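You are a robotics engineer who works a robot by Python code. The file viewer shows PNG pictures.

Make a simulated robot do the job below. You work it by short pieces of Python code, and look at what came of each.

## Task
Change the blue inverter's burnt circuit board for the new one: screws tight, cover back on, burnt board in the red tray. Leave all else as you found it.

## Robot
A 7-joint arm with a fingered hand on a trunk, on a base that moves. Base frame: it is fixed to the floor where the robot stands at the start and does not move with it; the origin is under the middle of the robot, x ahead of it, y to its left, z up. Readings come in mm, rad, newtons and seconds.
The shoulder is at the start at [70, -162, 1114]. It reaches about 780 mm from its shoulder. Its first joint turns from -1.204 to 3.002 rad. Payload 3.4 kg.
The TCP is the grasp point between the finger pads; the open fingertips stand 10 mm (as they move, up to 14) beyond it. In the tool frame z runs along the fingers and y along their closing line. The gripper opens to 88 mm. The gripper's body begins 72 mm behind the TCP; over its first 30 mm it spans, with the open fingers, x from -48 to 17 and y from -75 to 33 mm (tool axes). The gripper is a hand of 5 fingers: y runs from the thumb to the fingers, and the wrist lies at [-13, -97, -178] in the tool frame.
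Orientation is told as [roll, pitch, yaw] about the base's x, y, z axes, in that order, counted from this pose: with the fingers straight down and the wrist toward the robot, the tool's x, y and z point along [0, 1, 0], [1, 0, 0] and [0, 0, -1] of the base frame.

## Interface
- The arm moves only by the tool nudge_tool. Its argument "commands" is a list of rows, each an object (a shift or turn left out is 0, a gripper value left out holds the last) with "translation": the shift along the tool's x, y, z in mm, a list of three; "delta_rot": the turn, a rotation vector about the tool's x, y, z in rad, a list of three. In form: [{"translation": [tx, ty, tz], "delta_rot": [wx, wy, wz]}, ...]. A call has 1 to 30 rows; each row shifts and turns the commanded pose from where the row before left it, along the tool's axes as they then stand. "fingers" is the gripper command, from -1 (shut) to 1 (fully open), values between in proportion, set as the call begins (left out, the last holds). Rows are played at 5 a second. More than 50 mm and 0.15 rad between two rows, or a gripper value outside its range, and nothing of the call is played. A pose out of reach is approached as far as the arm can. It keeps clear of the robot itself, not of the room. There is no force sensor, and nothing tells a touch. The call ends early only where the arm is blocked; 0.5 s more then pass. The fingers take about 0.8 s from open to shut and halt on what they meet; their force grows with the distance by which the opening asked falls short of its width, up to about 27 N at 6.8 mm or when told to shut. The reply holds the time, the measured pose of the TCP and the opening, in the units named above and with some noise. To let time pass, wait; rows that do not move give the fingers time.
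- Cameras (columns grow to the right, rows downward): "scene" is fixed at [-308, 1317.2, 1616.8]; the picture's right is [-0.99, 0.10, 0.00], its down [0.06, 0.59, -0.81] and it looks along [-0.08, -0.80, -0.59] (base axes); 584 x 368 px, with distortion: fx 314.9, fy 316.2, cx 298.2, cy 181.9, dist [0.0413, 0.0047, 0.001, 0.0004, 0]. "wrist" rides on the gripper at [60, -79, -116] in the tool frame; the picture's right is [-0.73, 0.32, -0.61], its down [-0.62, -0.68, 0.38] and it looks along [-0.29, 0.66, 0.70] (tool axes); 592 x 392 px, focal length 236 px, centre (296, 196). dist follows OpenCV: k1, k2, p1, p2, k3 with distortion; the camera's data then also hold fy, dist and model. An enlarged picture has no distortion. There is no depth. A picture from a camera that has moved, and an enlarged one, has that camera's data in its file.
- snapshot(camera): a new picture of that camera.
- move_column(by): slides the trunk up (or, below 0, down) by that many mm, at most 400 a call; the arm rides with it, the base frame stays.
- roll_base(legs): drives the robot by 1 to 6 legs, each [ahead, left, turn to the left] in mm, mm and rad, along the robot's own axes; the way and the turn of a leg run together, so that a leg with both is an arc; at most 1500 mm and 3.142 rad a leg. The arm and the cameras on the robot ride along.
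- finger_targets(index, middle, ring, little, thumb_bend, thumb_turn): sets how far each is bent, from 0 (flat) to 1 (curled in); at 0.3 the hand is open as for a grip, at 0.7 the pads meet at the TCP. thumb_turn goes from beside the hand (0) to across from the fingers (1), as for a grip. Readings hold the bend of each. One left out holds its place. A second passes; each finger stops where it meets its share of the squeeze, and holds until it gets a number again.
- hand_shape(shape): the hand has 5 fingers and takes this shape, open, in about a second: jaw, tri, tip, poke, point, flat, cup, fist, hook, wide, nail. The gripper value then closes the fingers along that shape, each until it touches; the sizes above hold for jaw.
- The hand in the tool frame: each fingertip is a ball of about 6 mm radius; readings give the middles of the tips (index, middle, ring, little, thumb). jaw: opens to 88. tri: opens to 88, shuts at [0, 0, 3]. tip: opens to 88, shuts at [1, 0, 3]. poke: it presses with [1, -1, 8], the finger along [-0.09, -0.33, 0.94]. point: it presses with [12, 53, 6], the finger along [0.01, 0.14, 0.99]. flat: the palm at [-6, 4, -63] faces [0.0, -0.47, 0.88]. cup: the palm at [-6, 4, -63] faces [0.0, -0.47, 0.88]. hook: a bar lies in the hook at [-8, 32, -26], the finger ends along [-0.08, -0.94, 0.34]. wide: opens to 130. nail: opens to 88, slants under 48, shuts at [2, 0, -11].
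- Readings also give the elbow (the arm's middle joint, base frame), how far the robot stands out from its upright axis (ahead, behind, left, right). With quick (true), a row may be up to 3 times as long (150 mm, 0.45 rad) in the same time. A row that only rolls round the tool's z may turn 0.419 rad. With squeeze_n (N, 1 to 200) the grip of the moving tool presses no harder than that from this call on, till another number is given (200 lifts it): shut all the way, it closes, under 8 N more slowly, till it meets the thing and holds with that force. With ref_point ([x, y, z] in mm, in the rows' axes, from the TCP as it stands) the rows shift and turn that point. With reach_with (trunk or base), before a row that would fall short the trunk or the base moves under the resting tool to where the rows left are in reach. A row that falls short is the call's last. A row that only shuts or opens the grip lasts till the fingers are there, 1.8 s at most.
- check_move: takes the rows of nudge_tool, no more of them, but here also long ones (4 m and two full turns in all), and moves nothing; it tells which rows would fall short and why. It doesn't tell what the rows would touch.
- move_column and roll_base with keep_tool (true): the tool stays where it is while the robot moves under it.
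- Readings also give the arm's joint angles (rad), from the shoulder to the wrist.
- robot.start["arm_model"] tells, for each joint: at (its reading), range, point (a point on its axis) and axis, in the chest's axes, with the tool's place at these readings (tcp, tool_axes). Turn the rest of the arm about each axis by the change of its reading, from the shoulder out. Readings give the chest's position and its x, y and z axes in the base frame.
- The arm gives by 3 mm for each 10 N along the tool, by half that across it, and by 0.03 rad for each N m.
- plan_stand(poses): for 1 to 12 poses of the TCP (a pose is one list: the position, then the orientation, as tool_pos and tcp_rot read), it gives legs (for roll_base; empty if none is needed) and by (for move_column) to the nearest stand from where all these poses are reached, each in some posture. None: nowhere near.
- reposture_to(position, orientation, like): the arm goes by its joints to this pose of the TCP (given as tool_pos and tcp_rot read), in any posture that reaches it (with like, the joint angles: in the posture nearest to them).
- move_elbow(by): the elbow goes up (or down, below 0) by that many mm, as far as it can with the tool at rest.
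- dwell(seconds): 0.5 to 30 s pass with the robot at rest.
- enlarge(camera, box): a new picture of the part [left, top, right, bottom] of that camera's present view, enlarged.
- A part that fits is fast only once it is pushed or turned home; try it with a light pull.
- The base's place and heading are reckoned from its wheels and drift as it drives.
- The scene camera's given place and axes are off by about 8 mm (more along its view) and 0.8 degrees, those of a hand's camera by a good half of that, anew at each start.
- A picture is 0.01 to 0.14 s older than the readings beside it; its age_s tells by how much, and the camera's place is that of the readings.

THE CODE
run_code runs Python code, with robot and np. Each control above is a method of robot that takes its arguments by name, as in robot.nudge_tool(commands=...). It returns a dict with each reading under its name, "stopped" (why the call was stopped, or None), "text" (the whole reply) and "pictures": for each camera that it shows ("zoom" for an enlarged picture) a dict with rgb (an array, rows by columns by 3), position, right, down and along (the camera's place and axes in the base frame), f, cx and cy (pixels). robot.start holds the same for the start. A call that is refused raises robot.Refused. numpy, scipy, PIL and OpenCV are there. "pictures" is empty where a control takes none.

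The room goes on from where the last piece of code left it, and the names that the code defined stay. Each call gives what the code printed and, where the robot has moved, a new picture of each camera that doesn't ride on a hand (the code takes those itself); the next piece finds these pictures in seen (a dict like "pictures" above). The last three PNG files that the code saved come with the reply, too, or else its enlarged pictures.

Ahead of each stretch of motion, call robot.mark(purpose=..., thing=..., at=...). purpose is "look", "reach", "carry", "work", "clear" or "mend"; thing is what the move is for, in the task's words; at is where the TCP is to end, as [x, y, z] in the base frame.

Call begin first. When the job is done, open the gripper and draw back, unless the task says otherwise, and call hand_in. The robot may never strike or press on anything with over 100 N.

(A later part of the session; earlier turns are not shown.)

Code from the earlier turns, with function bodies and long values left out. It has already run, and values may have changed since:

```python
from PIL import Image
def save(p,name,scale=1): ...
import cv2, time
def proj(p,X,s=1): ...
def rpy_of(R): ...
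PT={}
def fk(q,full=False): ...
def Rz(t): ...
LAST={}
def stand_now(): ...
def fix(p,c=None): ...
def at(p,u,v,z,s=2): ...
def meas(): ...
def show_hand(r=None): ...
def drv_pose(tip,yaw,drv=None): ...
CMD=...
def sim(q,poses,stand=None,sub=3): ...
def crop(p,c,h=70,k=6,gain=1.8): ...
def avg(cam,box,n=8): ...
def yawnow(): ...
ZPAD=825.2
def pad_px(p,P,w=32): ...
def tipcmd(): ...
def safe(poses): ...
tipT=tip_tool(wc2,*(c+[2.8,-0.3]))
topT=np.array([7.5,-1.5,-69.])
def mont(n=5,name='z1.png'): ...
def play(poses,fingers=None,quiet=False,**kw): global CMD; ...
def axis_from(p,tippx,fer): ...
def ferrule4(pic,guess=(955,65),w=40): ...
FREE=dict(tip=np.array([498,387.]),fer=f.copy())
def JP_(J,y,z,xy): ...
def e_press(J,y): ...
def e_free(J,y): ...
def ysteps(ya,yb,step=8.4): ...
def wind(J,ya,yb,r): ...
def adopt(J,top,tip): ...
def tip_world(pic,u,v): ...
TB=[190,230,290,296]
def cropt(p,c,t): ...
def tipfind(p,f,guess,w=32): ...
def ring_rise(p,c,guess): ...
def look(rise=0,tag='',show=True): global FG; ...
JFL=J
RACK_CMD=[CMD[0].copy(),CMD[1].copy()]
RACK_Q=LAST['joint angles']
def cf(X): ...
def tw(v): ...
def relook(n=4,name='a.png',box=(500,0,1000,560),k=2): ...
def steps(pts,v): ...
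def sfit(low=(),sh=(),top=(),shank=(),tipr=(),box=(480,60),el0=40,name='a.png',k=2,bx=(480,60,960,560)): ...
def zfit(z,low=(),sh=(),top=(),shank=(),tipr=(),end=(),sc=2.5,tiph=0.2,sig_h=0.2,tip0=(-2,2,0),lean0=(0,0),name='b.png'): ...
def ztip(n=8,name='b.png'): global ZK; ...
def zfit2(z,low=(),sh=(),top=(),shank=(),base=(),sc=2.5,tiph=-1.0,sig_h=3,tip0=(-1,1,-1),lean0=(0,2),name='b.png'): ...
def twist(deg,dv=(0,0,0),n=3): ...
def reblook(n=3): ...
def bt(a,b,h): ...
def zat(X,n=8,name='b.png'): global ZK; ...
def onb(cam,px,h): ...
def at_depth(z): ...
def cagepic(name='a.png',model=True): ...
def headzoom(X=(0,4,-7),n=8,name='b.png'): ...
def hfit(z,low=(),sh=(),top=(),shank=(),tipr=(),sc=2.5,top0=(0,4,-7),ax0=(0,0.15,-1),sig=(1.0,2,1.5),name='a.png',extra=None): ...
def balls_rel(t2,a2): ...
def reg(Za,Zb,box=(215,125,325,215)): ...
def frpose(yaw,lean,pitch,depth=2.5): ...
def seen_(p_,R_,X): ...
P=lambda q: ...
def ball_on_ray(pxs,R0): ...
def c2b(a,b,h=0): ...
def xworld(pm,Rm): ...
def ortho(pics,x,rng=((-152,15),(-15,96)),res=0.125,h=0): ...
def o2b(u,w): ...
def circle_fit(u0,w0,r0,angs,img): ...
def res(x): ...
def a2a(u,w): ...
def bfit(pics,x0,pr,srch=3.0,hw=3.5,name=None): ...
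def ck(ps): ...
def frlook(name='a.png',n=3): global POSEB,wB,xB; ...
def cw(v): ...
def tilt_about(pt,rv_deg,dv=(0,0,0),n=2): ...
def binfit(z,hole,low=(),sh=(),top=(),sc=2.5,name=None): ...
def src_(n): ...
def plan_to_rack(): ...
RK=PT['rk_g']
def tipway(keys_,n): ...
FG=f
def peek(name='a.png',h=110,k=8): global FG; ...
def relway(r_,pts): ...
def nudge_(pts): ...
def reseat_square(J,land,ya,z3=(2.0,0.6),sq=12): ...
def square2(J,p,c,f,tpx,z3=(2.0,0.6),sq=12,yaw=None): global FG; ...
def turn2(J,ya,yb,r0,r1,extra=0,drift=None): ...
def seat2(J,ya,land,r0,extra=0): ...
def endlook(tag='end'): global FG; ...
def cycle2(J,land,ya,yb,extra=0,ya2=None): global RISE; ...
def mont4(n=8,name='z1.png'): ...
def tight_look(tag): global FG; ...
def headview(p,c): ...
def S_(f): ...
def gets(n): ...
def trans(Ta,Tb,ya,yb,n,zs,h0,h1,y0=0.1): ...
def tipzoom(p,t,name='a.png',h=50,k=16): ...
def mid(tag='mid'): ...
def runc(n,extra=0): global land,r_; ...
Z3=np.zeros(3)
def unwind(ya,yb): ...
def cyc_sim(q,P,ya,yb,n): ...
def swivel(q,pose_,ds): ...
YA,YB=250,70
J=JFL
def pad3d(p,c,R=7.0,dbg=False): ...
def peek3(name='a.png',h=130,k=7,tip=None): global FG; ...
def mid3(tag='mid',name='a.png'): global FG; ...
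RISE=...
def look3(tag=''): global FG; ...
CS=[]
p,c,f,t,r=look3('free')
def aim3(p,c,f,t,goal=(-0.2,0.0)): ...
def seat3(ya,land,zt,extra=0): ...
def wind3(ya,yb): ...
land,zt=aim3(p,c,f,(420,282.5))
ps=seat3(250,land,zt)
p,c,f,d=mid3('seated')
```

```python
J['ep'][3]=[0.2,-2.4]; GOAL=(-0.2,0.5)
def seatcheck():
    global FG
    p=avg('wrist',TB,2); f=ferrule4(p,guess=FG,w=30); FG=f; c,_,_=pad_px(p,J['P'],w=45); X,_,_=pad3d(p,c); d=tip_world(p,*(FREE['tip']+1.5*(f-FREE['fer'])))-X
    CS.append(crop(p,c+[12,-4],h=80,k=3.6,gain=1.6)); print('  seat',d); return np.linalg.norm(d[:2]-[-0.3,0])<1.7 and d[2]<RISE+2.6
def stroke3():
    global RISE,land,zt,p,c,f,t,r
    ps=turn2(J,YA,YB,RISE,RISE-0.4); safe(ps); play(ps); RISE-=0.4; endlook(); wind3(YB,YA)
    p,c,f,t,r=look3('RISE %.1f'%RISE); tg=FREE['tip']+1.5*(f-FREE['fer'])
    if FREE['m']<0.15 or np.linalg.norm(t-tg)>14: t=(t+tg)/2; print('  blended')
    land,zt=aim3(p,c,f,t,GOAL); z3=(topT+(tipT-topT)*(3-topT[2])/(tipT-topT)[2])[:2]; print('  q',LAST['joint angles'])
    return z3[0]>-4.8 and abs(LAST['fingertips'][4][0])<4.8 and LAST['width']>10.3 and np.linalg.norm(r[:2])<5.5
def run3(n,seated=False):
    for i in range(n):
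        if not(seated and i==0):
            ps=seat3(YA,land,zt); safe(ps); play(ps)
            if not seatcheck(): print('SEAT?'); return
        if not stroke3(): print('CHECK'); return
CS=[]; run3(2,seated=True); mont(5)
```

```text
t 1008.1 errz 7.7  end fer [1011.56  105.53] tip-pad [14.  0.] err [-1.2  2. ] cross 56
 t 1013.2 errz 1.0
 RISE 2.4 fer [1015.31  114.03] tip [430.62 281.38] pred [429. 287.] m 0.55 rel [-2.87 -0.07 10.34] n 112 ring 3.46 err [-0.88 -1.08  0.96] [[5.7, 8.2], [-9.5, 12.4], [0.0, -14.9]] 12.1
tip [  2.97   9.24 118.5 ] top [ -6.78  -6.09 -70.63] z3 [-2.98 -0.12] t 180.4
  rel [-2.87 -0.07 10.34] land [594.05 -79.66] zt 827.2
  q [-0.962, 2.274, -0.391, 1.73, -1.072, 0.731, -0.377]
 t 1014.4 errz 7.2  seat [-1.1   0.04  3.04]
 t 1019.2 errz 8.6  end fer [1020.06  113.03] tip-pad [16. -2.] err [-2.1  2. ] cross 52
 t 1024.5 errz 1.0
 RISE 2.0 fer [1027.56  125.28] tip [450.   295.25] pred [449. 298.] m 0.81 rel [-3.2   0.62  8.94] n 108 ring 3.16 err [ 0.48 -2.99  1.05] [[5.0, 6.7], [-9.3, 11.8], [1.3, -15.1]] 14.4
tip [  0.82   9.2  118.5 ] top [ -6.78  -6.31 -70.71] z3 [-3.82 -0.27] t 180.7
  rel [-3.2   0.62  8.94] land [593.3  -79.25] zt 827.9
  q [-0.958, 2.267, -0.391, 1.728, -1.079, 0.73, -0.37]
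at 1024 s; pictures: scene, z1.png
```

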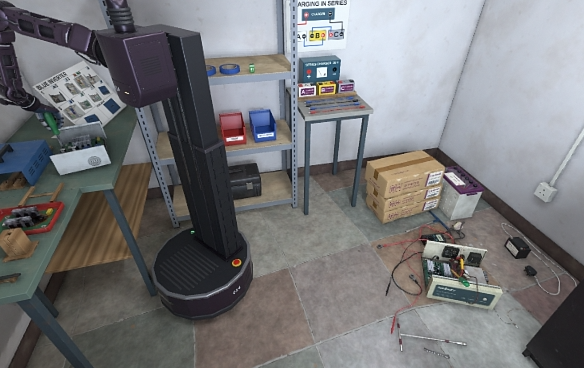

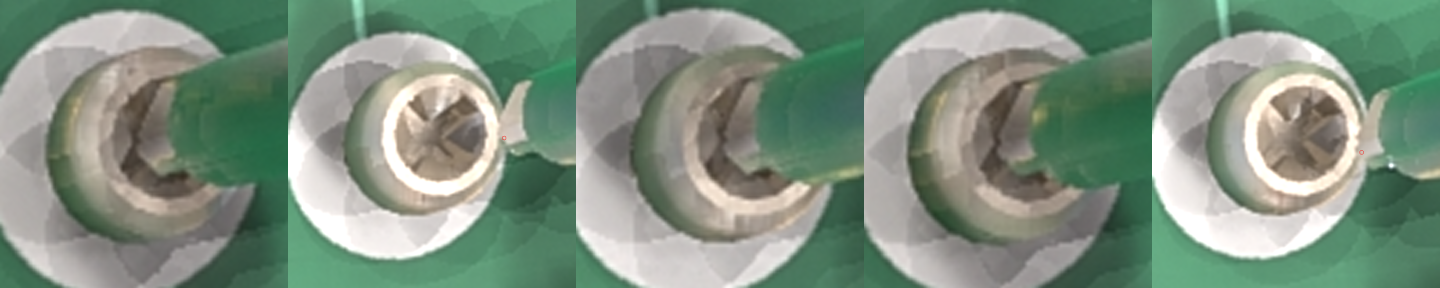

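```python
CS=[]; J['ef'][3]=[-1.0,-1.6]; run3(2); mont(6)
```

```text
t 1025.8 errz 7.7  seat [-1.18  0.4   2.6 ]
 t 1030.7 errz 7.8  end fer [1032.06  124.03] tip-pad [11.  0.] err [-2.1  2.3] cross 55
 t 1035.9 errz -0.3
 RISE 1.6 fer [1042.56  140.28] tip [471.5  312.75] pred [472. 318.] m 0.36 rel [-2.26  1.97  8.4 ] n 113 ring 2.59 err [-0.22 -1.28 -0.29] [[5.3, 6.6], [-10.9, 11.0], [1.9, -13.8]] 13.9
tip [ -1.67   9.   118.5 ] top [ -7.    -6.57 -70.79] z3 [-4.92 -0.5 ] t 181.0
  rel [-2.26  1.97  8.4 ] land [593.49 -80.24] zt 827.6
  q [-0.981, 2.26, -0.365, 1.717, -1.103, 0.733, -0.339]
CHECK
at 1036 s; pictures: scene, z1.png
```

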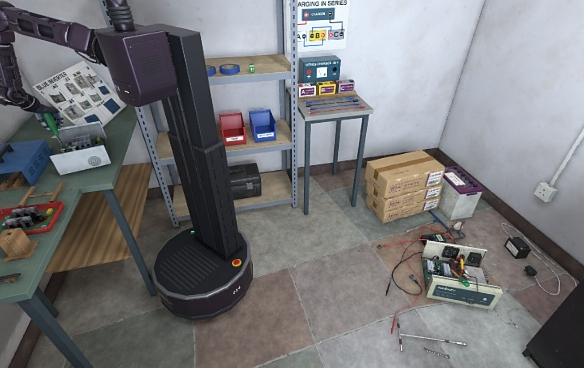

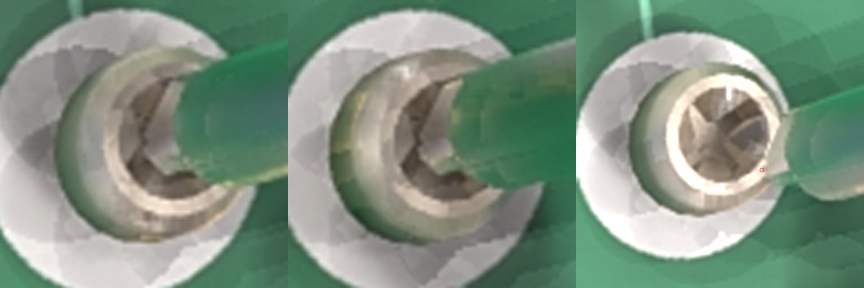

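```python
CS=[]; ps=seat3(YA,land,zt,-1.5); safe(ps); play(ps); ok=seatcheck()
p,c,f=look(RISE,'seated'); tpx=FREE['tip']+1.5*(f-FREE['fer'])
C=at(p,*c,ZPAD); tp2=np.array(proj(fix(p),np.r_[C[:2]+[-0.3,0],ZPAD+1.0+RISE],2)); print('tip px',tpx,tp2,ok)
im=np.ascontiguousarray(crop(p,c,h=110,k=8,gain=1.5))
for q in (tpx,tp2): cv2.circle(im,tuple(int(x) for x in (q-(np.floor(c)-110)+.5)*4),5,(255,0,0),1)
Image.fromarray(im).save('a.png')
```

```text
t 1037.3 errz 6.4  seat [-0.52  0.09  2.23]
 seated yaw -110 pad [462.71 311.61] fer [1046.06  138.78] rise 1.85 ring 2.36 (0.07) cross 61 [[5.3, 6.6], [-8.7, 10.7], [1.9, -13.8]]
tip px [476.75 310.5 ] [476.85 309.11] True
at 1037 s; pictures: scene, a.png
```

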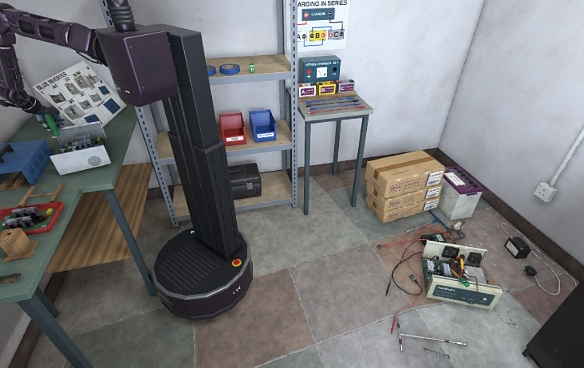

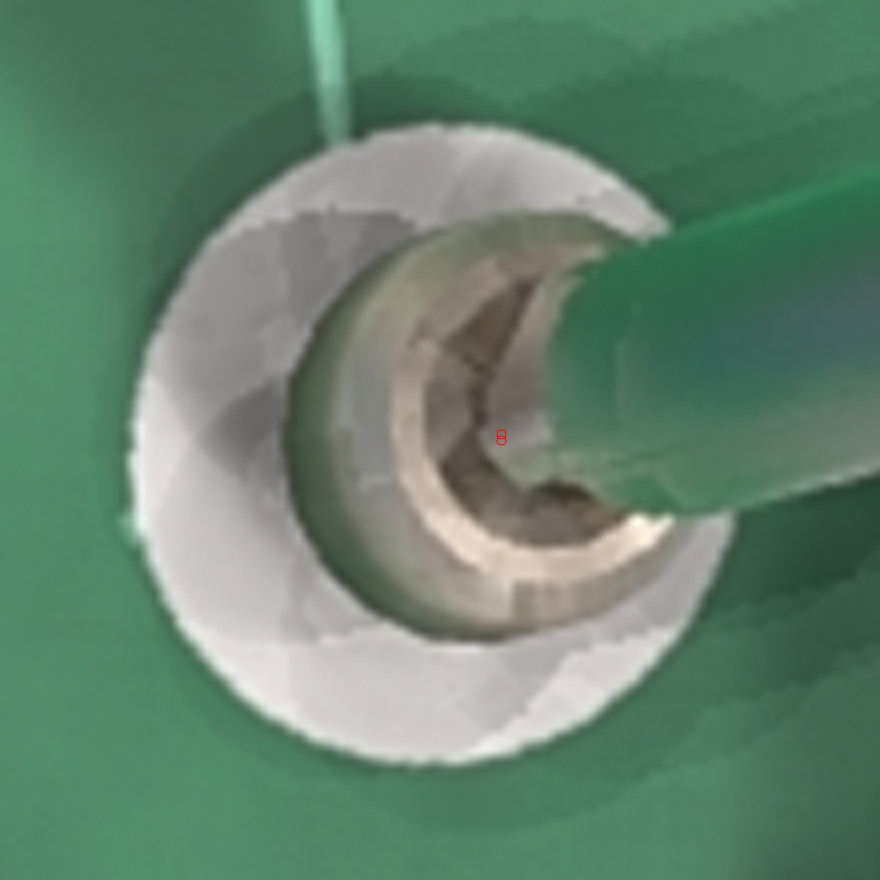

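```python
robot.mark(purpose='mend',thing='green screwdriver',at=[float(x) for x in CMD[0]])
p,c,f=square2(J,p,c,f,(474,310),z3=(1.5,-0.8),yaw=250); Image.fromarray(crop(p,c,h=110,k=8,gain=1.5)).save('a.png'); print(tipcmd(),J['P'][:2]-e_press(J,250),LAST['joint angles'])
for o in cyc_sim(LAST['joint angles'],J['P'],YA,YB,5): print(np.round(o[0],2),np.round(o[1],2),np.round(o[2:],2))
```

```text
tip [ -1.73   9.33 118.5 ] top [ -7.29  -6.4  -70.77] z3 [-5.13 -0.27] t 181.2
 t 1039.2 errz 4.2 t 1040.5 errz 4.2 bend [0.64, 0.67, 0.7, 0.7, 0.6, 1.0] tips [[6.3, 12.3, 4.2], [-9.1, 9.9, 2.5], [-23.4, 7.0, -0.4], [-35.4, 8.8, -9.8], [1.0, -16.2, 2.3]] w 15.7
 regripped yaw -110 pad [305.13 222.32] fer [947.55  74.8 ] rise 1.80 ring 2.57 (0.05) cross 58 [[6.3, 12.3], [-9.1, 9.9], [1.0, -16.2]]
tip [ 14.38   7.96 118.5 ] top [ -8.    -5.66 -69.69] z3 [ 0.65 -0.4 ] t 179.0
[592.   -79.59 820.98] [592.5 -79. ] [-1.007, 2.208, -0.309, 1.66, -1.065, 0.808, -0.436]
[-0.12  1.94 -1.18  1.78  0.99  0.41  0.3 ] [-1.05  2.23 -0.3   1.62 -0.99  0.81 -0.49] [0.   0.17 0.39]
[-0.15  1.94 -1.16  1.78  1.02  0.42  0.28] [-1.07  2.26 -0.32  1.62 -0.94  0.78 -0.52] [0.   0.17 0.4 ]
[-0.18  1.95 -1.15  1.78  1.05  0.43  0.26] [-1.08  2.28 -0.34  1.62 -0.9   0.75 -0.54] [0.   0.17 0.41]
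[-0.21  1.95 -1.14  1.78  1.07  0.44  0.24] [-1.09  2.3  -0.36  1.62 -0.86  0.74 -0.56] [0.   0.17 0.42]
[-0.23  1.96 -1.12  1.78  1.09  0.45  0.23] [-1.1   2.32 -0.37  1.62 -0.83  0.72 -0.59] [0.   0.17 0.43]
at 1040 s; pictures: scene, a.png
```

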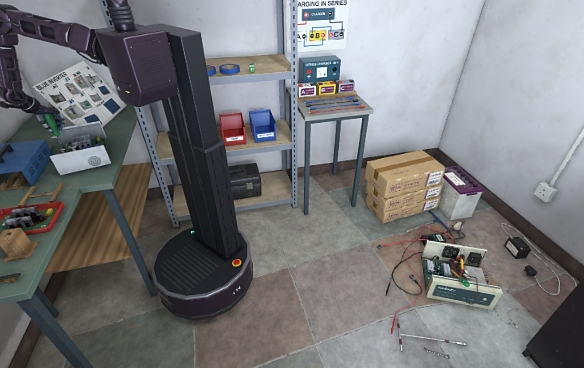

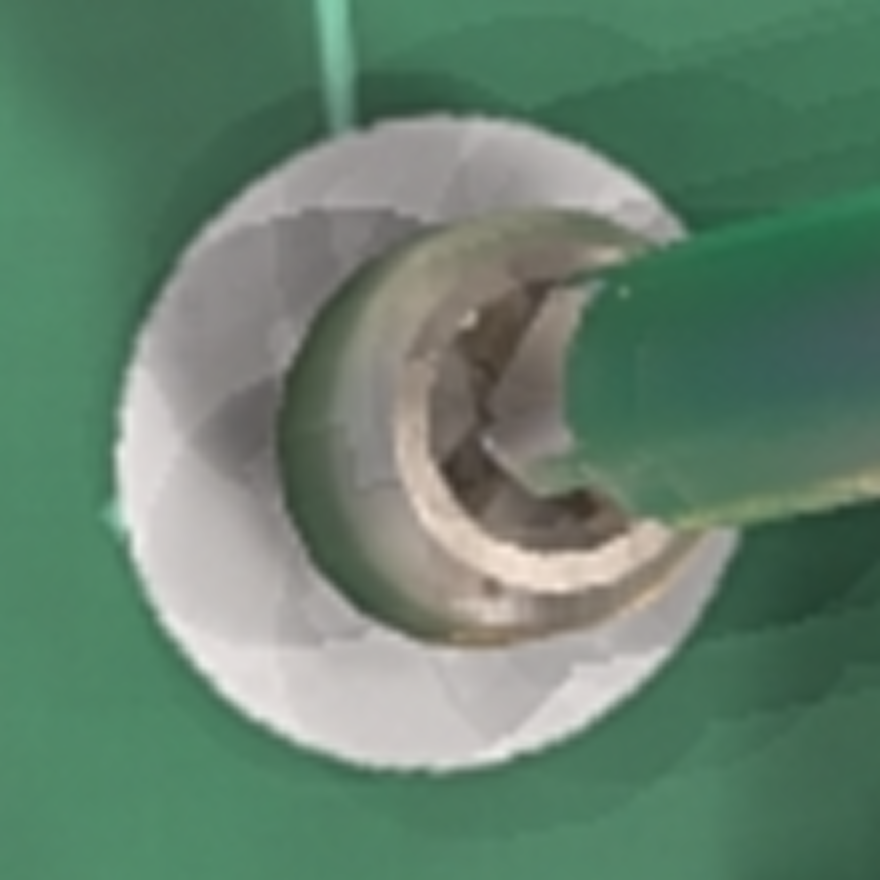

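```python
robot.mark(purpose='work',thing='far left screw',at=[float(x) for x in JP_(J,YB,RISE,J['P'][:2]-e_press(J,YB))[0]])
CS=[]
ps=[JP_(J,YA,RISE,(tipcmd()[:2]+J['P'][:2]-e_press(J,YA))/2)]+turn2(J,YA,YB,RISE,RISE-0.4); safe(ps); play(ps); RISE-=0.4; endlook()
J['lift']=18.5; wind3(YB,YA); p,c,f,t,r=look3('RISE %.1f'%RISE); mont(2); tipzoom(p,t,h=60,k=14)
```

```text
t 1045.5 errz 5.9  end fer [952.55  71.8 ] tip-pad [ 6. -7.] err [-3.3  3.2] cross 59
 t 1050.6 errz 0.1
 RISE 1.2 fer [961.8  92.8] tip [336.8  249.71] pred [338. 248.] m 0.63 rel [-1.54  3.47  9.67] n 106 ring 1.95 err [-1.82 -0.82  0.07] [[3.9, 12.1], [-9.1, 9.9], [0.1, -16.6]] 13.4
origin [276. 189.] scale 7.0
at 1051 s; pictures: scene, z1.png, a.png
```

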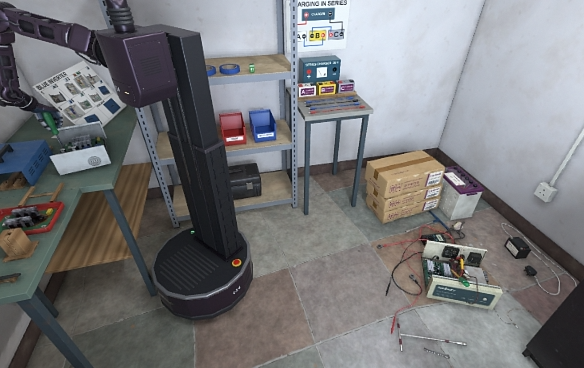

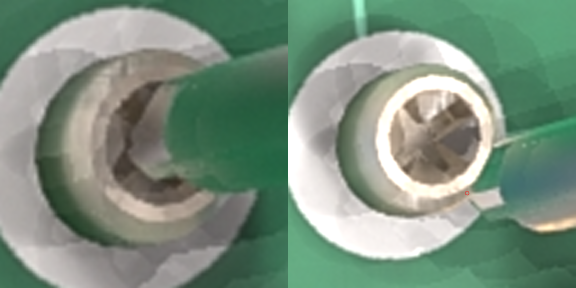

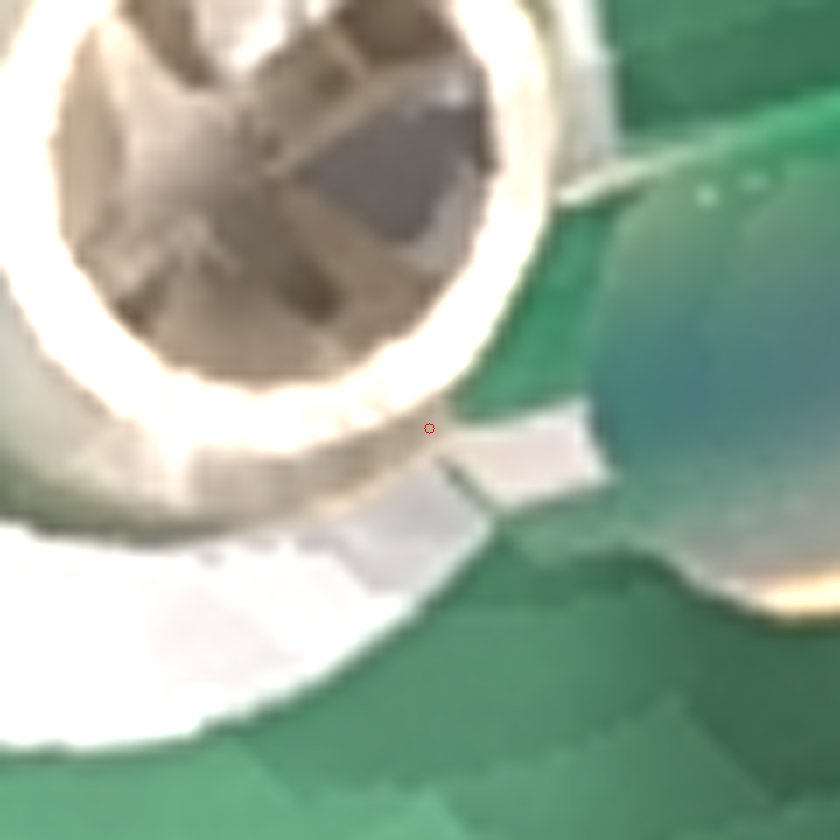

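```python
land,zt=aim3(p,c,f,(338,251),GOAL); J['ef'][3]=[-1.0,-1.0]; CS=[]; run3(2); mont(6)
```

```text
tip [ 11.35   6.83 118.5 ] top [ -7.58  -5.63 -70.14] z3 [-0.24 -0.79] t 178.9
  rel [-1.67  3.55  9.69] land [592.72 -80.78] zt 826.3
 t 1051.9 errz 5.6  seat [-1.02  0.05  0.99]
 t 1056.9 errz 6.3  end fer [963.8  78.8] tip-pad [ 6. -7.] err [-1.6  2.2] cross 61
 t 1062.2 errz 1.6
 RISE 0.8 fer [973.3 109.8] tip [353.25 279.5 ] pred [355. 276.] m 0.11 rel [-0.94  1.83 10.5 ] n 110 ring 1.81 err [ 0.03 -1.59  1.57] [[4.5, 11.1], [-9.2, 10.6], [-1.1, -16.2]] 13.2
  blended
tip [  8.86   5.69 118.5 ] top [ -7.37  -5.61 -70.47] z3 [-1.06 -1.22] t 178.9
  rel [-1.    1.68 10.49] land [592.56 -79.67] zt 824.6
  q [-0.993, 2.279, -0.375, 1.686, -0.993, 0.759, -0.466]
 t 1063.4 errz 6.6  seat [-0.59 -0.31  1.  ]
 t 1068.1 errz 6.0  end fer [982.55 102.8 ] tip-pad [-0. -1.] err [-2.9  1. ] cross 67
 t 1073.4 errz 3.0
 RISE 0.4 fer [986.3 113.8] tip [385.75 283.  ] pred [374. 284.] m 0.72 rel [-2.58 -0.43 10.33] n 111 ring 1.36 err [ 0.94 -1.74  3.05] [[4.9, 9.8], [-10.1, 10.2], [0.0, -15.6]] 13.3
tip [  6.28   6.88 118.5 ] top [ -6.55  -6.22 -70.61] z3 [-1.55 -1.12] t 179.2
  rel [-2.58 -0.43 10.33] land [593.26 -79.72] zt 823.8
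  q [-0.984, 2.264, -0.368, 1.688, -1.025, 0.775, -0.44]
at 1073 s; pictures: scene, z1.png
```

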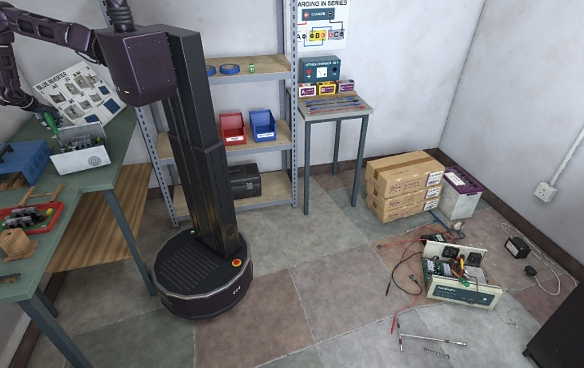

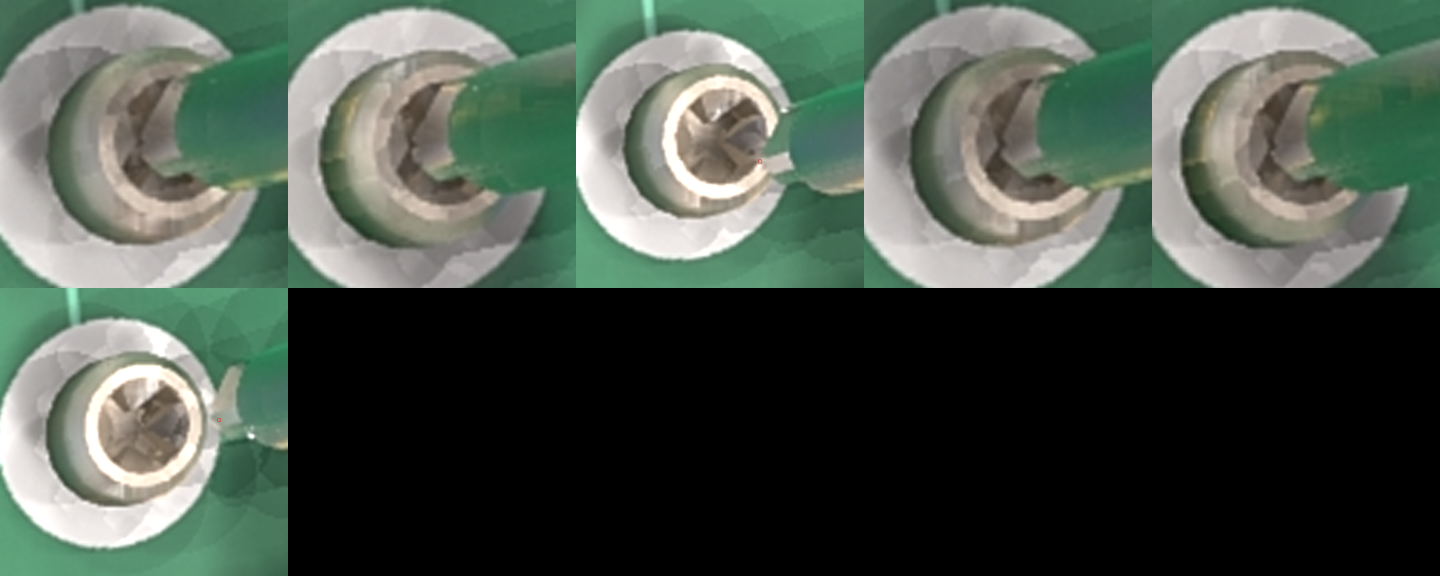

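```python
CS=[]; EX=3.0
ps=seat3(YA,land,zt,EX); safe(ps); play(ps)
if seatcheck():
    CS=[]; p,c,f=tight_look('seated')
    ps=turn2(J,YA,YB,RISE,RISE-0.4,EX); safe(ps); play(ps); RISE=0.0; p,c,f=tight_look('end'); mont4(2)
    wind3(YB,YA); p,c,f,t,r=look3('RISE %.1f'%RISE); Image.fromarray(cropt(p,c+[25,0],t)).save('a.png')
else: mont(1)
```

```text
t 1074.8 errz 10.1  seat [-1.6  -0.18  0.55]
  seated yaw -110 fer [994.55 117.55] pad [379.   287.37] cross 70 rot err 0.9 [[4.1, 9.0], [-9.2, 10.4], [-1.1, -16.2]] 13.3
 t 1079.6 errz 10.3  end yaw 70 fer [998.3  111.55] pad [390.2  277.66] cross 62 rot err 0.9 [[4.7, 9.5], [-9.2, 10.4], [-0.4, -15.6]] 14.6
 t 1084.9 errz 3.5
 RISE 0.0 fer [1008.3   122.05] tip [415.75 288.38] pred [419. 295.] m 0.25 rel [-2.03 -0.84  9.87] n 109 ring 0.80 err [-0.49 -1.16  3.45] [[4.7, 9.5], [-9.8, 12.2], [-0.4, -15.6]] 14.4
at 1085 s; pictures: scene, z1.png, a.png
```

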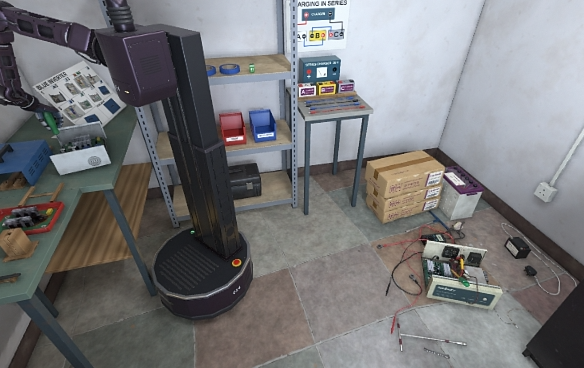

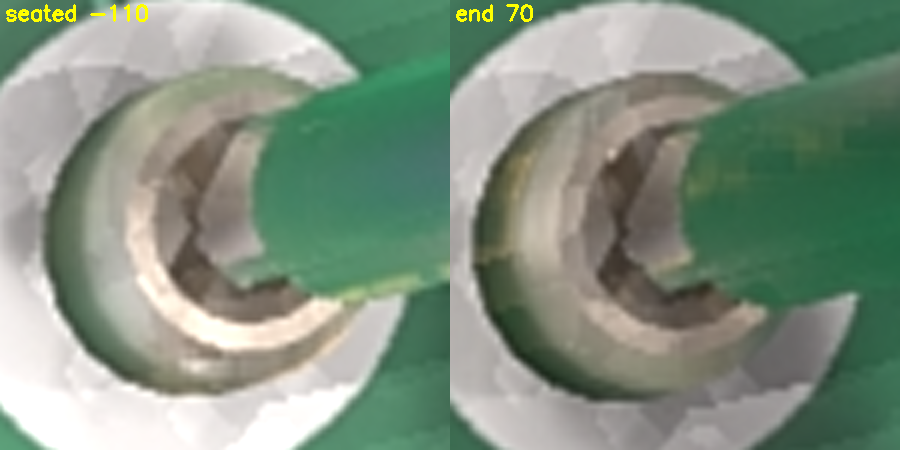

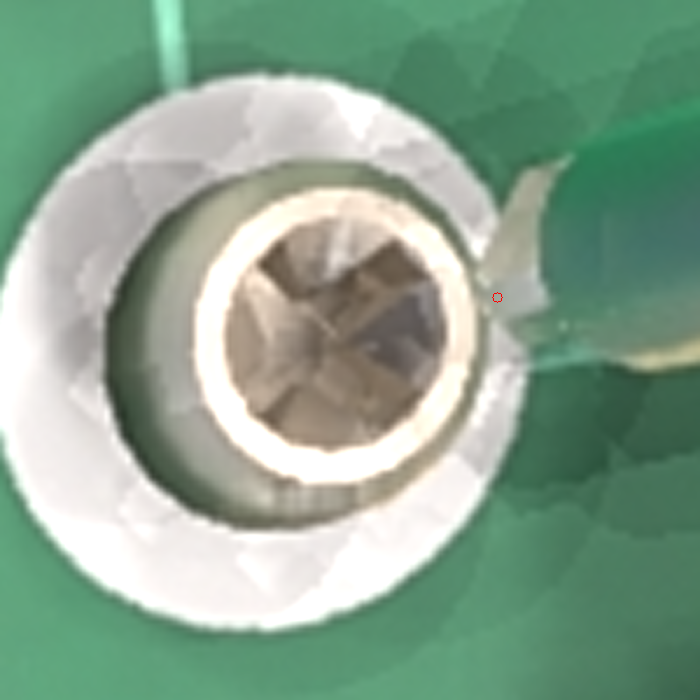

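```python
land,zt=aim3(p,c,f,(413,288),GOAL); EX=5.5; CS=[]
ps=seat3(YA,land,zt,1.5); ps.append(JP_(J,YA,-EX,J['P'][:2]-e_press(J,YA))); safe(ps); play(ps); ok=seatcheck(); CS=[]
p,c,f=tight_look('seated'); y=YA
if ok:
    for dy in (33,25,25):
        ps=turn2(J,y,y-dy,0,0,EX,drift=Z3); safe(ps); play(ps); y-=dy; p,c,f=tight_look('turn')
mont4(4)
```

```text
tip [  3.99   7.87 118.5 ] top [ -7.42  -6.25 -70.63] z3 [-2.98 -0.75] t 180.0
  rel [-1.78 -0.82  9.86] land [592.79 -79.24] zt 823.4
 t 1086.5 errz 12.1  seat [-1.3  -0.61 -0.23]
  seated yaw -110 fer [1017.55  128.55] pad [412.39 301.94] cross 63 rot err 0.7 [[5.6, 7.9], [-8.8, 10.4], [-0.4, -15.6]] 14.5
 t 1087.7 errz 11.9  turn yaw -143 fer [1016.55  121.8 ] pad [413.23 289.17] cross 79 rot err 0.7 [[5.5, 9.1], [-8.8, 11.8], [-0.4, -15.6]] 14.9
 t 1088.7 errz 11.8  turn yaw -168 fer [1012.8  116.3] pad [409.75 281.87] cross 70 rot err 1.1 [[5.5, 9.1], [-8.8, 11.8], [-0.4, -15.6]] 15.0
 t 1089.6 errz 11.5  turn yaw 167 fer [1011.3   113.05] pad [409.68 278.04] cross 55 rot err 0.9 [[5.5, 9.1], [-8.8, 11.8], [-0.4, -15.6]] 15.0
at 1090 s; pictures: scene, z1.png
```

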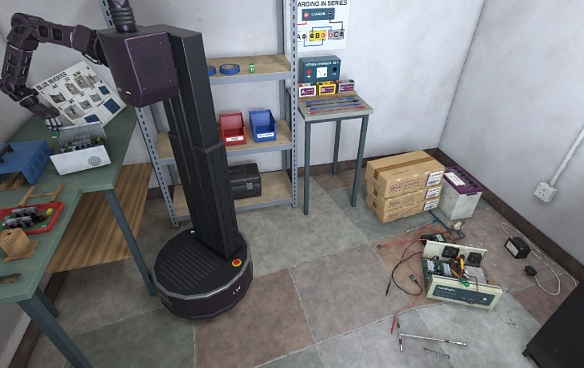

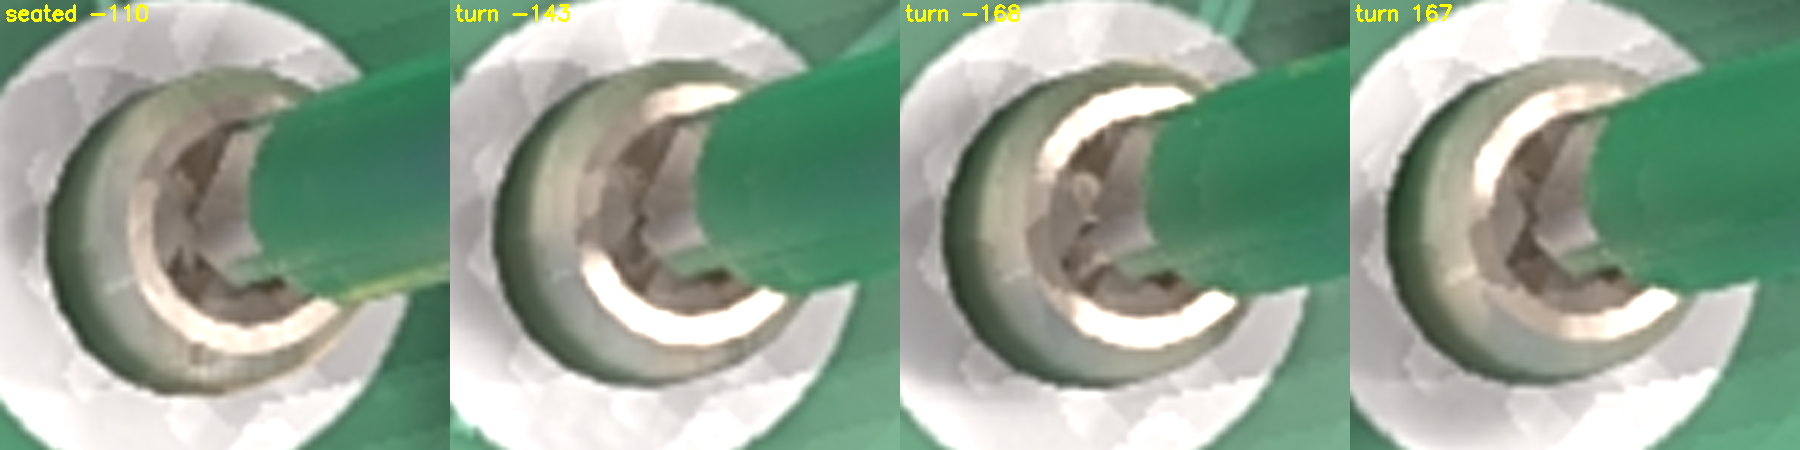

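```python
print(y,yawnow(),EX,LAST['time_s'],tipcmd(),J is JFL)
assert abs(((yawnow()-y)+180)%360-180)<2
robot.mark(purpose='work',thing='far left screw',at=[float(x) for x in JP_(J,y-44,-EX,J['P'][:2]-e_press(J,y-44))[0]])
for dy in (22,22):
    ps=turn2(J,y,y-dy,0,0,EX,drift=Z3); safe(ps); play(ps); y-=dy; p,c,f=tight_look('turn')
mont4(4)
```

```text
167 166.87146836378187 5.5 1089.6 [592.4  -79.03 812.3 ] True
 t 1090.5 errz 11.6  turn yaw 145 fer [1009.3  112.8] pad [407.08 274.18] cross 51 rot err 1.0 [[5.5, 9.1], [-8.8, 11.8], [0.4, -16.5]] 15.0
 t 1091.6 errz 10.8  turn yaw 123 fer [1006.8  109.8] pad [402.82 276.21] cross 53 rot err 0.9 [[5.5, 9.1], [-8.8, 11.8], [0.4, -16.5]] 15.0
at 1092 s; pictures: scene, z1.png
```

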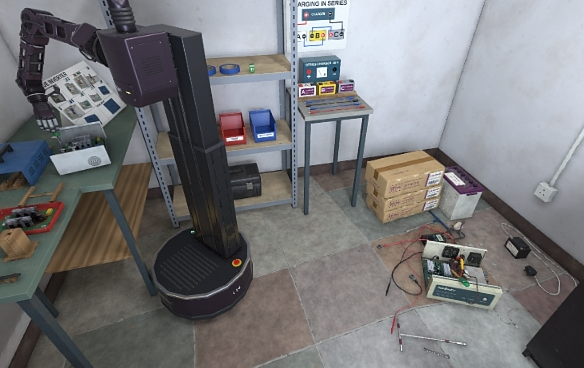

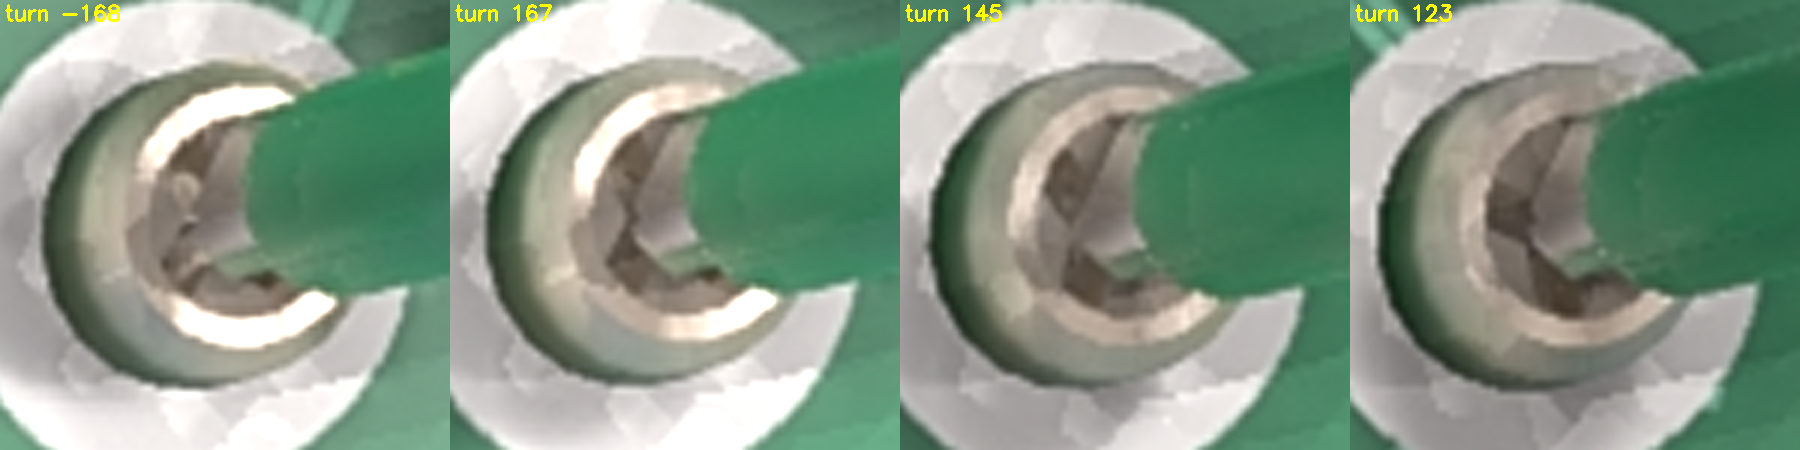

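```python
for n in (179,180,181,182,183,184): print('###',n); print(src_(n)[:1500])
print(PT['rk_g'],RK,RACK_CMD[0],np.degrees(rpy_of(RACK_CMD[1])),LAST['joint angles'])
print({k:np.round(v) for k,v in PT.items() if k.startswith('rk')})
```

```text
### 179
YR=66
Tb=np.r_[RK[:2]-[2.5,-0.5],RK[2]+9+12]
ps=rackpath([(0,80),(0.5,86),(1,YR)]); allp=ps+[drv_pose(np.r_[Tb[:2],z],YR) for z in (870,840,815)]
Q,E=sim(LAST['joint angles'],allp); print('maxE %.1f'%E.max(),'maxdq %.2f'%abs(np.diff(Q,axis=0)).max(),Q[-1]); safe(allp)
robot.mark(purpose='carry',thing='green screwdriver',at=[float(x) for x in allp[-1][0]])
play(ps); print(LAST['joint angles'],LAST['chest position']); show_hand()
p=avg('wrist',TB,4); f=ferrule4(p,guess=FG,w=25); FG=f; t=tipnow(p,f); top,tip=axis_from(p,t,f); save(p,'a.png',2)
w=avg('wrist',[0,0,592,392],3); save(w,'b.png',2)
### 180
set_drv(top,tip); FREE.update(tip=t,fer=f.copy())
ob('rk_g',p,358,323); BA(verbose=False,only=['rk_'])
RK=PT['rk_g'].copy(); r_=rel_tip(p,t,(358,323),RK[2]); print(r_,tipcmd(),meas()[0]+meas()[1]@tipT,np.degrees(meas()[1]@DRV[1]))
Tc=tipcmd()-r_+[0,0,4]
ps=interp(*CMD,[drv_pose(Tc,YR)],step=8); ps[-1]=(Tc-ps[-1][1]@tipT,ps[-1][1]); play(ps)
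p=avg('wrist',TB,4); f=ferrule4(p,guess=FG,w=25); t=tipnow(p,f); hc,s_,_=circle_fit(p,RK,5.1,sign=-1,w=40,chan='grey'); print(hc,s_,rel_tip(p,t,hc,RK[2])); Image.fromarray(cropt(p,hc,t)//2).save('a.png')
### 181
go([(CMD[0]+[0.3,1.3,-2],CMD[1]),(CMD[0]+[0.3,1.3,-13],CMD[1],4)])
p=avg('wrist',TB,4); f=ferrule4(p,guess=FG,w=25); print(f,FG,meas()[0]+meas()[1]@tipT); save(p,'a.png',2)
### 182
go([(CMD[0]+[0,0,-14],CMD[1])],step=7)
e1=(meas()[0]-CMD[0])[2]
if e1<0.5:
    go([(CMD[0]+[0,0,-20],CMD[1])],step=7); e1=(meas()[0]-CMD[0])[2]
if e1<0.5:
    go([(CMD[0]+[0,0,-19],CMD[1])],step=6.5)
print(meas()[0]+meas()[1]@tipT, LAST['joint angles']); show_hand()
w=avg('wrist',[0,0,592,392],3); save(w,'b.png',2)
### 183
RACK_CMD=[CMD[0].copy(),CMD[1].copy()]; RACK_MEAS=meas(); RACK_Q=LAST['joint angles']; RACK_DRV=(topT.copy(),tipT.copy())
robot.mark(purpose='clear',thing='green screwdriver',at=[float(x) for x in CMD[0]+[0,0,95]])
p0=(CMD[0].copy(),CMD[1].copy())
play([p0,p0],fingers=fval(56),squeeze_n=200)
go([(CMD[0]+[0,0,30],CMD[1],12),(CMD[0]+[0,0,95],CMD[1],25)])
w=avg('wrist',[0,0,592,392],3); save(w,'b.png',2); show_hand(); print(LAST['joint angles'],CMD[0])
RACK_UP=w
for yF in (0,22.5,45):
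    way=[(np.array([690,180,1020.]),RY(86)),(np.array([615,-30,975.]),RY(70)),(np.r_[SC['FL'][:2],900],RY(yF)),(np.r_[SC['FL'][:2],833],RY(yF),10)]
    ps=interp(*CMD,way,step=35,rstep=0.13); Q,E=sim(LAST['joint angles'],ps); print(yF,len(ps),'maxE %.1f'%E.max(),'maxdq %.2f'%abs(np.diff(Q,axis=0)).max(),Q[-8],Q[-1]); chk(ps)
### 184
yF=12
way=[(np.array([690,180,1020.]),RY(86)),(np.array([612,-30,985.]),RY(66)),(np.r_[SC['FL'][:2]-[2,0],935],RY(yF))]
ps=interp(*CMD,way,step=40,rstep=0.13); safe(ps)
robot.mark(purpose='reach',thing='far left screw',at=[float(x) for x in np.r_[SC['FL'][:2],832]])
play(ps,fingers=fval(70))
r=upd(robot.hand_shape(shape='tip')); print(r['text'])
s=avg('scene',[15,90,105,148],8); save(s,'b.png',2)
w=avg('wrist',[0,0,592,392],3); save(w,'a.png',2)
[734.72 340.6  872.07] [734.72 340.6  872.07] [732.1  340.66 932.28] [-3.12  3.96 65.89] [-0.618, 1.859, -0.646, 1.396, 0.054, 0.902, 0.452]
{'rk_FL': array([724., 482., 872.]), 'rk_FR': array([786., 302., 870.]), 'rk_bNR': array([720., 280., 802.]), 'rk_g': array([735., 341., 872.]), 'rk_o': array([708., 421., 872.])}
at 1092 s; pictures: none, as the robot has not moved
```

```python
T0_=tipcmd(); print(T0_,y)
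def rackway(yk,n=24):
    Tb=np.r_[RK[:2]-[1.5,-0.5],RK[2]+22]
    pre=[JP_(J,y,z_,T0_[:2]) for z_ in (3,13,30)]
    Ta=pre[-1][0]+pre[-1][1]@J['tipT']
    ps=tipway([(0,*Ta,y),(0.05,Ta[0]+1,Ta[1]+1,876,y-1),(0.11,Ta[0]+3,Ta[1]+6,908,y-3),(0.2,602,-55,936,yk[0]),(0.4,640,50,944,yk[1]),(0.62,692,190,942,yk[2]),(0.8,724,305,930,yk[3]+4),(0.91,Tb[0]-0.5,Tb[1]-3,910,yk[3]+1),(1,*Tb,yk[3])],n)
    return pre+ps,Tb
for yk in ((116,102,86,66),(118,110,98,80),(120,115,105,95)):
    ps,Tb=rackway(yk); allp=ps+[drv_pose(np.r_[Tb[:2],z],yk[3]) for z in (870,840,812)]
    Q,E=sim(LAST['joint angles'],allp); print(yk,'maxE %.1f'%E.max(),'maxdq %.2f'%abs(np.diff(Q,axis=0)).max(),np.round(Q[-4],2),np.round(Q[-1],2),ck(allp))
    print('  step',max(np.linalg.norm(b[0]-a[0]) for a,b in zip([CMD]+ps,ps)))
print(RACK_Q)
ps,Tb=rackway((116,102,86,66)); print(np.round([np.r_[q[0]+q[1]@tipT,cf(q[0]+q[1]@tipT)[:2]] for q in ps]))
s=avg('scene',[0,130,90,290],6); save(s,'a.png',1)
```

```text
[591.96 -79.47 812.3 ] 123
(116, 102, 86, 66) maxE 104.7 maxdq 0.30 [-1.13  2.55  0.28  1.28 -0.34  0.28  2.53] [-1.13  2.55  0.18  1.42  0.06  0.12  2.15] every row is in reach
  step 31.2592676906119
(118, 110, 98, 80) maxE 110.8 maxdq 0.21 [-1.13  2.55  0.24  1.23  0.05  0.42  1.96] [-1.13  2.55  0.15  1.38  0.4   0.29  1.6 ] every row is in reach
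  step 31.231468561990923
(120, 115, 105, 95) maxE 121.0 maxdq 0.15 [-1.13  2.55  0.22  1.19  0.18  0.6   1.62] [-1.13  2.55  0.13  1.34  0.42  0.47  1.38] would fall short: row 30 (row 30: the arm is stretched; short by 9.0 mm and 0.0 rad; the last pose is in reach with the trunk moved by -50.0 mm; with reach_with the robot
  step 31.094444532321827
[1.271, 0.667, -1.754, 0.775, -1.306, 0.564, 2.754]
[[ 592.  -79.  821.    0.   -1.]
 [ 592.  -79.  831.    0.   -1.]
 [ 592.  -79.  848.    0.   -1.]
 [ 593.  -79.  871.    1.   -1.]
 [ 594.  -76.  895.    3.   -3.]
 [ 596.  -71.  914.    7.   -7.]
 [ 599.  -64.  929.   13.  -13.]
 [ 603.  -53.  937.   21.  -21.]
 [ 609.  -36.  939.   32.  -34.]
 [ 617.  -15.  942.   48.  -51.]
 [ 625.   10.  943.   65.  -70.]
 [ 635.   35.  944.   84.  -90.]
 [ 644.   60.  944.  101. -109.]
 [ 653.   85.  944.  120. -129.]
 [ 664.  112.  943.  140. -150.]
 [ 674.  139.  943.  160. -171.]
 [ 684.  166.  943.  180. -192.]
 [ 693.  193.  942.  198. -214.]
 [ 702.  222.  940.  217. -237.]
 [ 710.  252.  938.  236. -261.]
 [ 717.  279.  935.  254. -284.]
 [ 723.  302.  931.  268. -302.]
 [ 728.  318.  925.  278. -316.]
 [ 731.  332.  917.  287. -327.]
 [ 733.  338.  909.  291. -332.]
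 [ 733.  340.  901.  292. -334.]
 [ 733.  341.  894.  292. -335.]]
at 1092 s; pictures: scene, a.png
```

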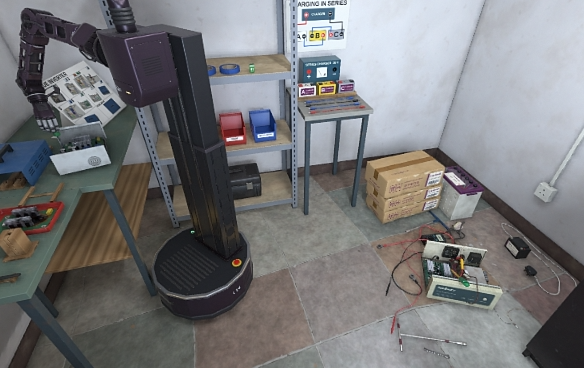

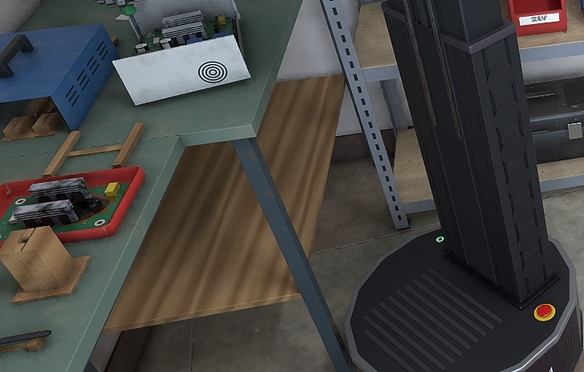

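```python
def elbow_of(q):
    x,y_,th,h=stand_now(); return Rz(th)@fk(q,True)[2][3]+[x,y_,h]
print('model elbow',elbow_of(np.array(LAST['joint angles'])),LAST['elbow'])
ps,Tb=rackway((116,102,86,66)); k0=4
Q,E=sim(LAST['joint angles'],ps[:k0+1]); qa=Q[-1]
for ds in (-0.3,0,0.3,0.6,0.9,1.2,1.5,1.8,2.2,2.6):
    q=swivel(qa,ps[k0],ds) if ds else qa
    allp=ps[k0+1:]+[drv_pose(np.r_[Tb[:2],z],66) for z in (870,840,812)]
    Q2,E2=sim(q,allp); print(ds,np.round(q,2),'elbow',np.round(elbow_of(q)),'maxE %.1f'%E2.max(),'dq %.2f'%abs(np.diff(Q2,axis=0)).max(),np.round(Q2[-1],2))
```

```text
model elbow [ 488.56 -138.43 1345.23] [489.6, -137.0, 1342.2]
-0.3 [-0.58  2.14 -0.87  1.53  0.4   1.    0.3 ] elbow [ 493.  -93. 1413.] maxE 104.7 dq 0.30 [-1.13  2.55  0.18  1.42  0.06  0.12  2.15]
0 [-0.42  2.07 -0.88  1.53  0.2   0.96  0.44] elbow [ 481. -119. 1409.] maxE 104.7 dq 0.30 [-1.13  2.55  0.18  1.42  0.06  0.12  2.15]
0.3 [-0.25  2.   -0.92  1.53  0.02  0.95  0.59] elbow [ 469. -142. 1402.] maxE 104.7 dq 0.30 [-1.13  2.55  0.18  1.42  0.06  0.12  2.15]
0.6 [-0.06  1.95 -0.98  1.53 -0.16  0.96  0.72] elbow [ 458. -162. 1392.] maxE 104.7 dq 0.27 [-1.13  2.55  0.18  1.42  0.06  0.12  2.15]
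0.9 [ 0.15  1.91 -1.07  1.53 -0.31  0.98  0.83] elbow [ 448. -179. 1380.] maxE 104.7 dq 0.19 [-1.13  2.55  0.18  1.42  0.06  0.12  2.15]
1.2 [ 0.36  1.87 -1.18  1.53 -0.44  1.01  0.93] elbow [ 438. -193. 1367.] maxE 104.7 dq 0.43 [-1.13  2.55  0.18  1.42  0.06  0.12  2.15]
1.5 [ 0.59  1.85 -1.32  1.53 -0.56  1.05  1.01] elbow [ 430. -203. 1354.] maxE 0.0 dq 0.17 [ 0.99  0.55 -0.82  0.68 -2.    0.89  2.68]
1.8 [ 0.82  1.84 -1.46  1.53 -0.66  1.09  1.08] elbow [ 423. -212. 1340.] maxE 0.0 dq 0.14 [ 1.06  0.59 -1.06  0.68 -1.82  0.82  2.71]
2.2 [ 1.13  1.84 -1.66  1.53 -0.78  1.15  1.16] elbow [ 415. -221. 1322.] maxE 0.0 dq 0.13 [ 1.15  0.62 -1.35  0.68 -1.6   0.72  2.73]
2.6 [ 1.44  1.86 -1.85  1.53 -0.9   1.23  1.23] elbow [ 407. -228. 1300.] maxE 0.0 dq 0.13 [ 1.23  0.62 -1.63  0.68 -1.37  0.64  2.72]
at 1092 s; pictures: none, as the robot has not moved
```

```python
print('FR elbow earlier',elbow_of(np.array([0.651,1.864,-1.806,1.571,0.653,0.283,0.902])),'rack',elbow_of(np.array(RACK_Q)))
robot.mark(purpose='carry',thing='green screwdriver',at=[float(x) for x in drv_pose(np.r_[Tb[:2],812],66)[0]])
safe(ps[:k0+1]); play(ps[:k0+1]); print(meas()[0]-CMD[0],LAST['joint angles'],LAST['elbow'])
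w=avg('wrist',[0,0,592,392],3); save(w,'b.png',2); WCHK=w
u,v=proj(fix(w),np.r_[J['P'][:2],828]); pF=avg('wrist',[int(u-36),int(v-24),int(u+36),int(v+24)],6); save(pF,'a.png',1)
```

```text
FR elbow earlier [ 418.71 -214.47 1346.15] rack [ 523.75   87.75 1218.52]
 t 1093.5 errz 2.6[ 0.08 -0.22  2.6 ] [-0.419, 2.089, -0.908, 1.553, 0.232, 0.955, 0.394] [481.6, -114.8, 1415.8]
at 1094 s; pictures: scene, b.png, a.png
```

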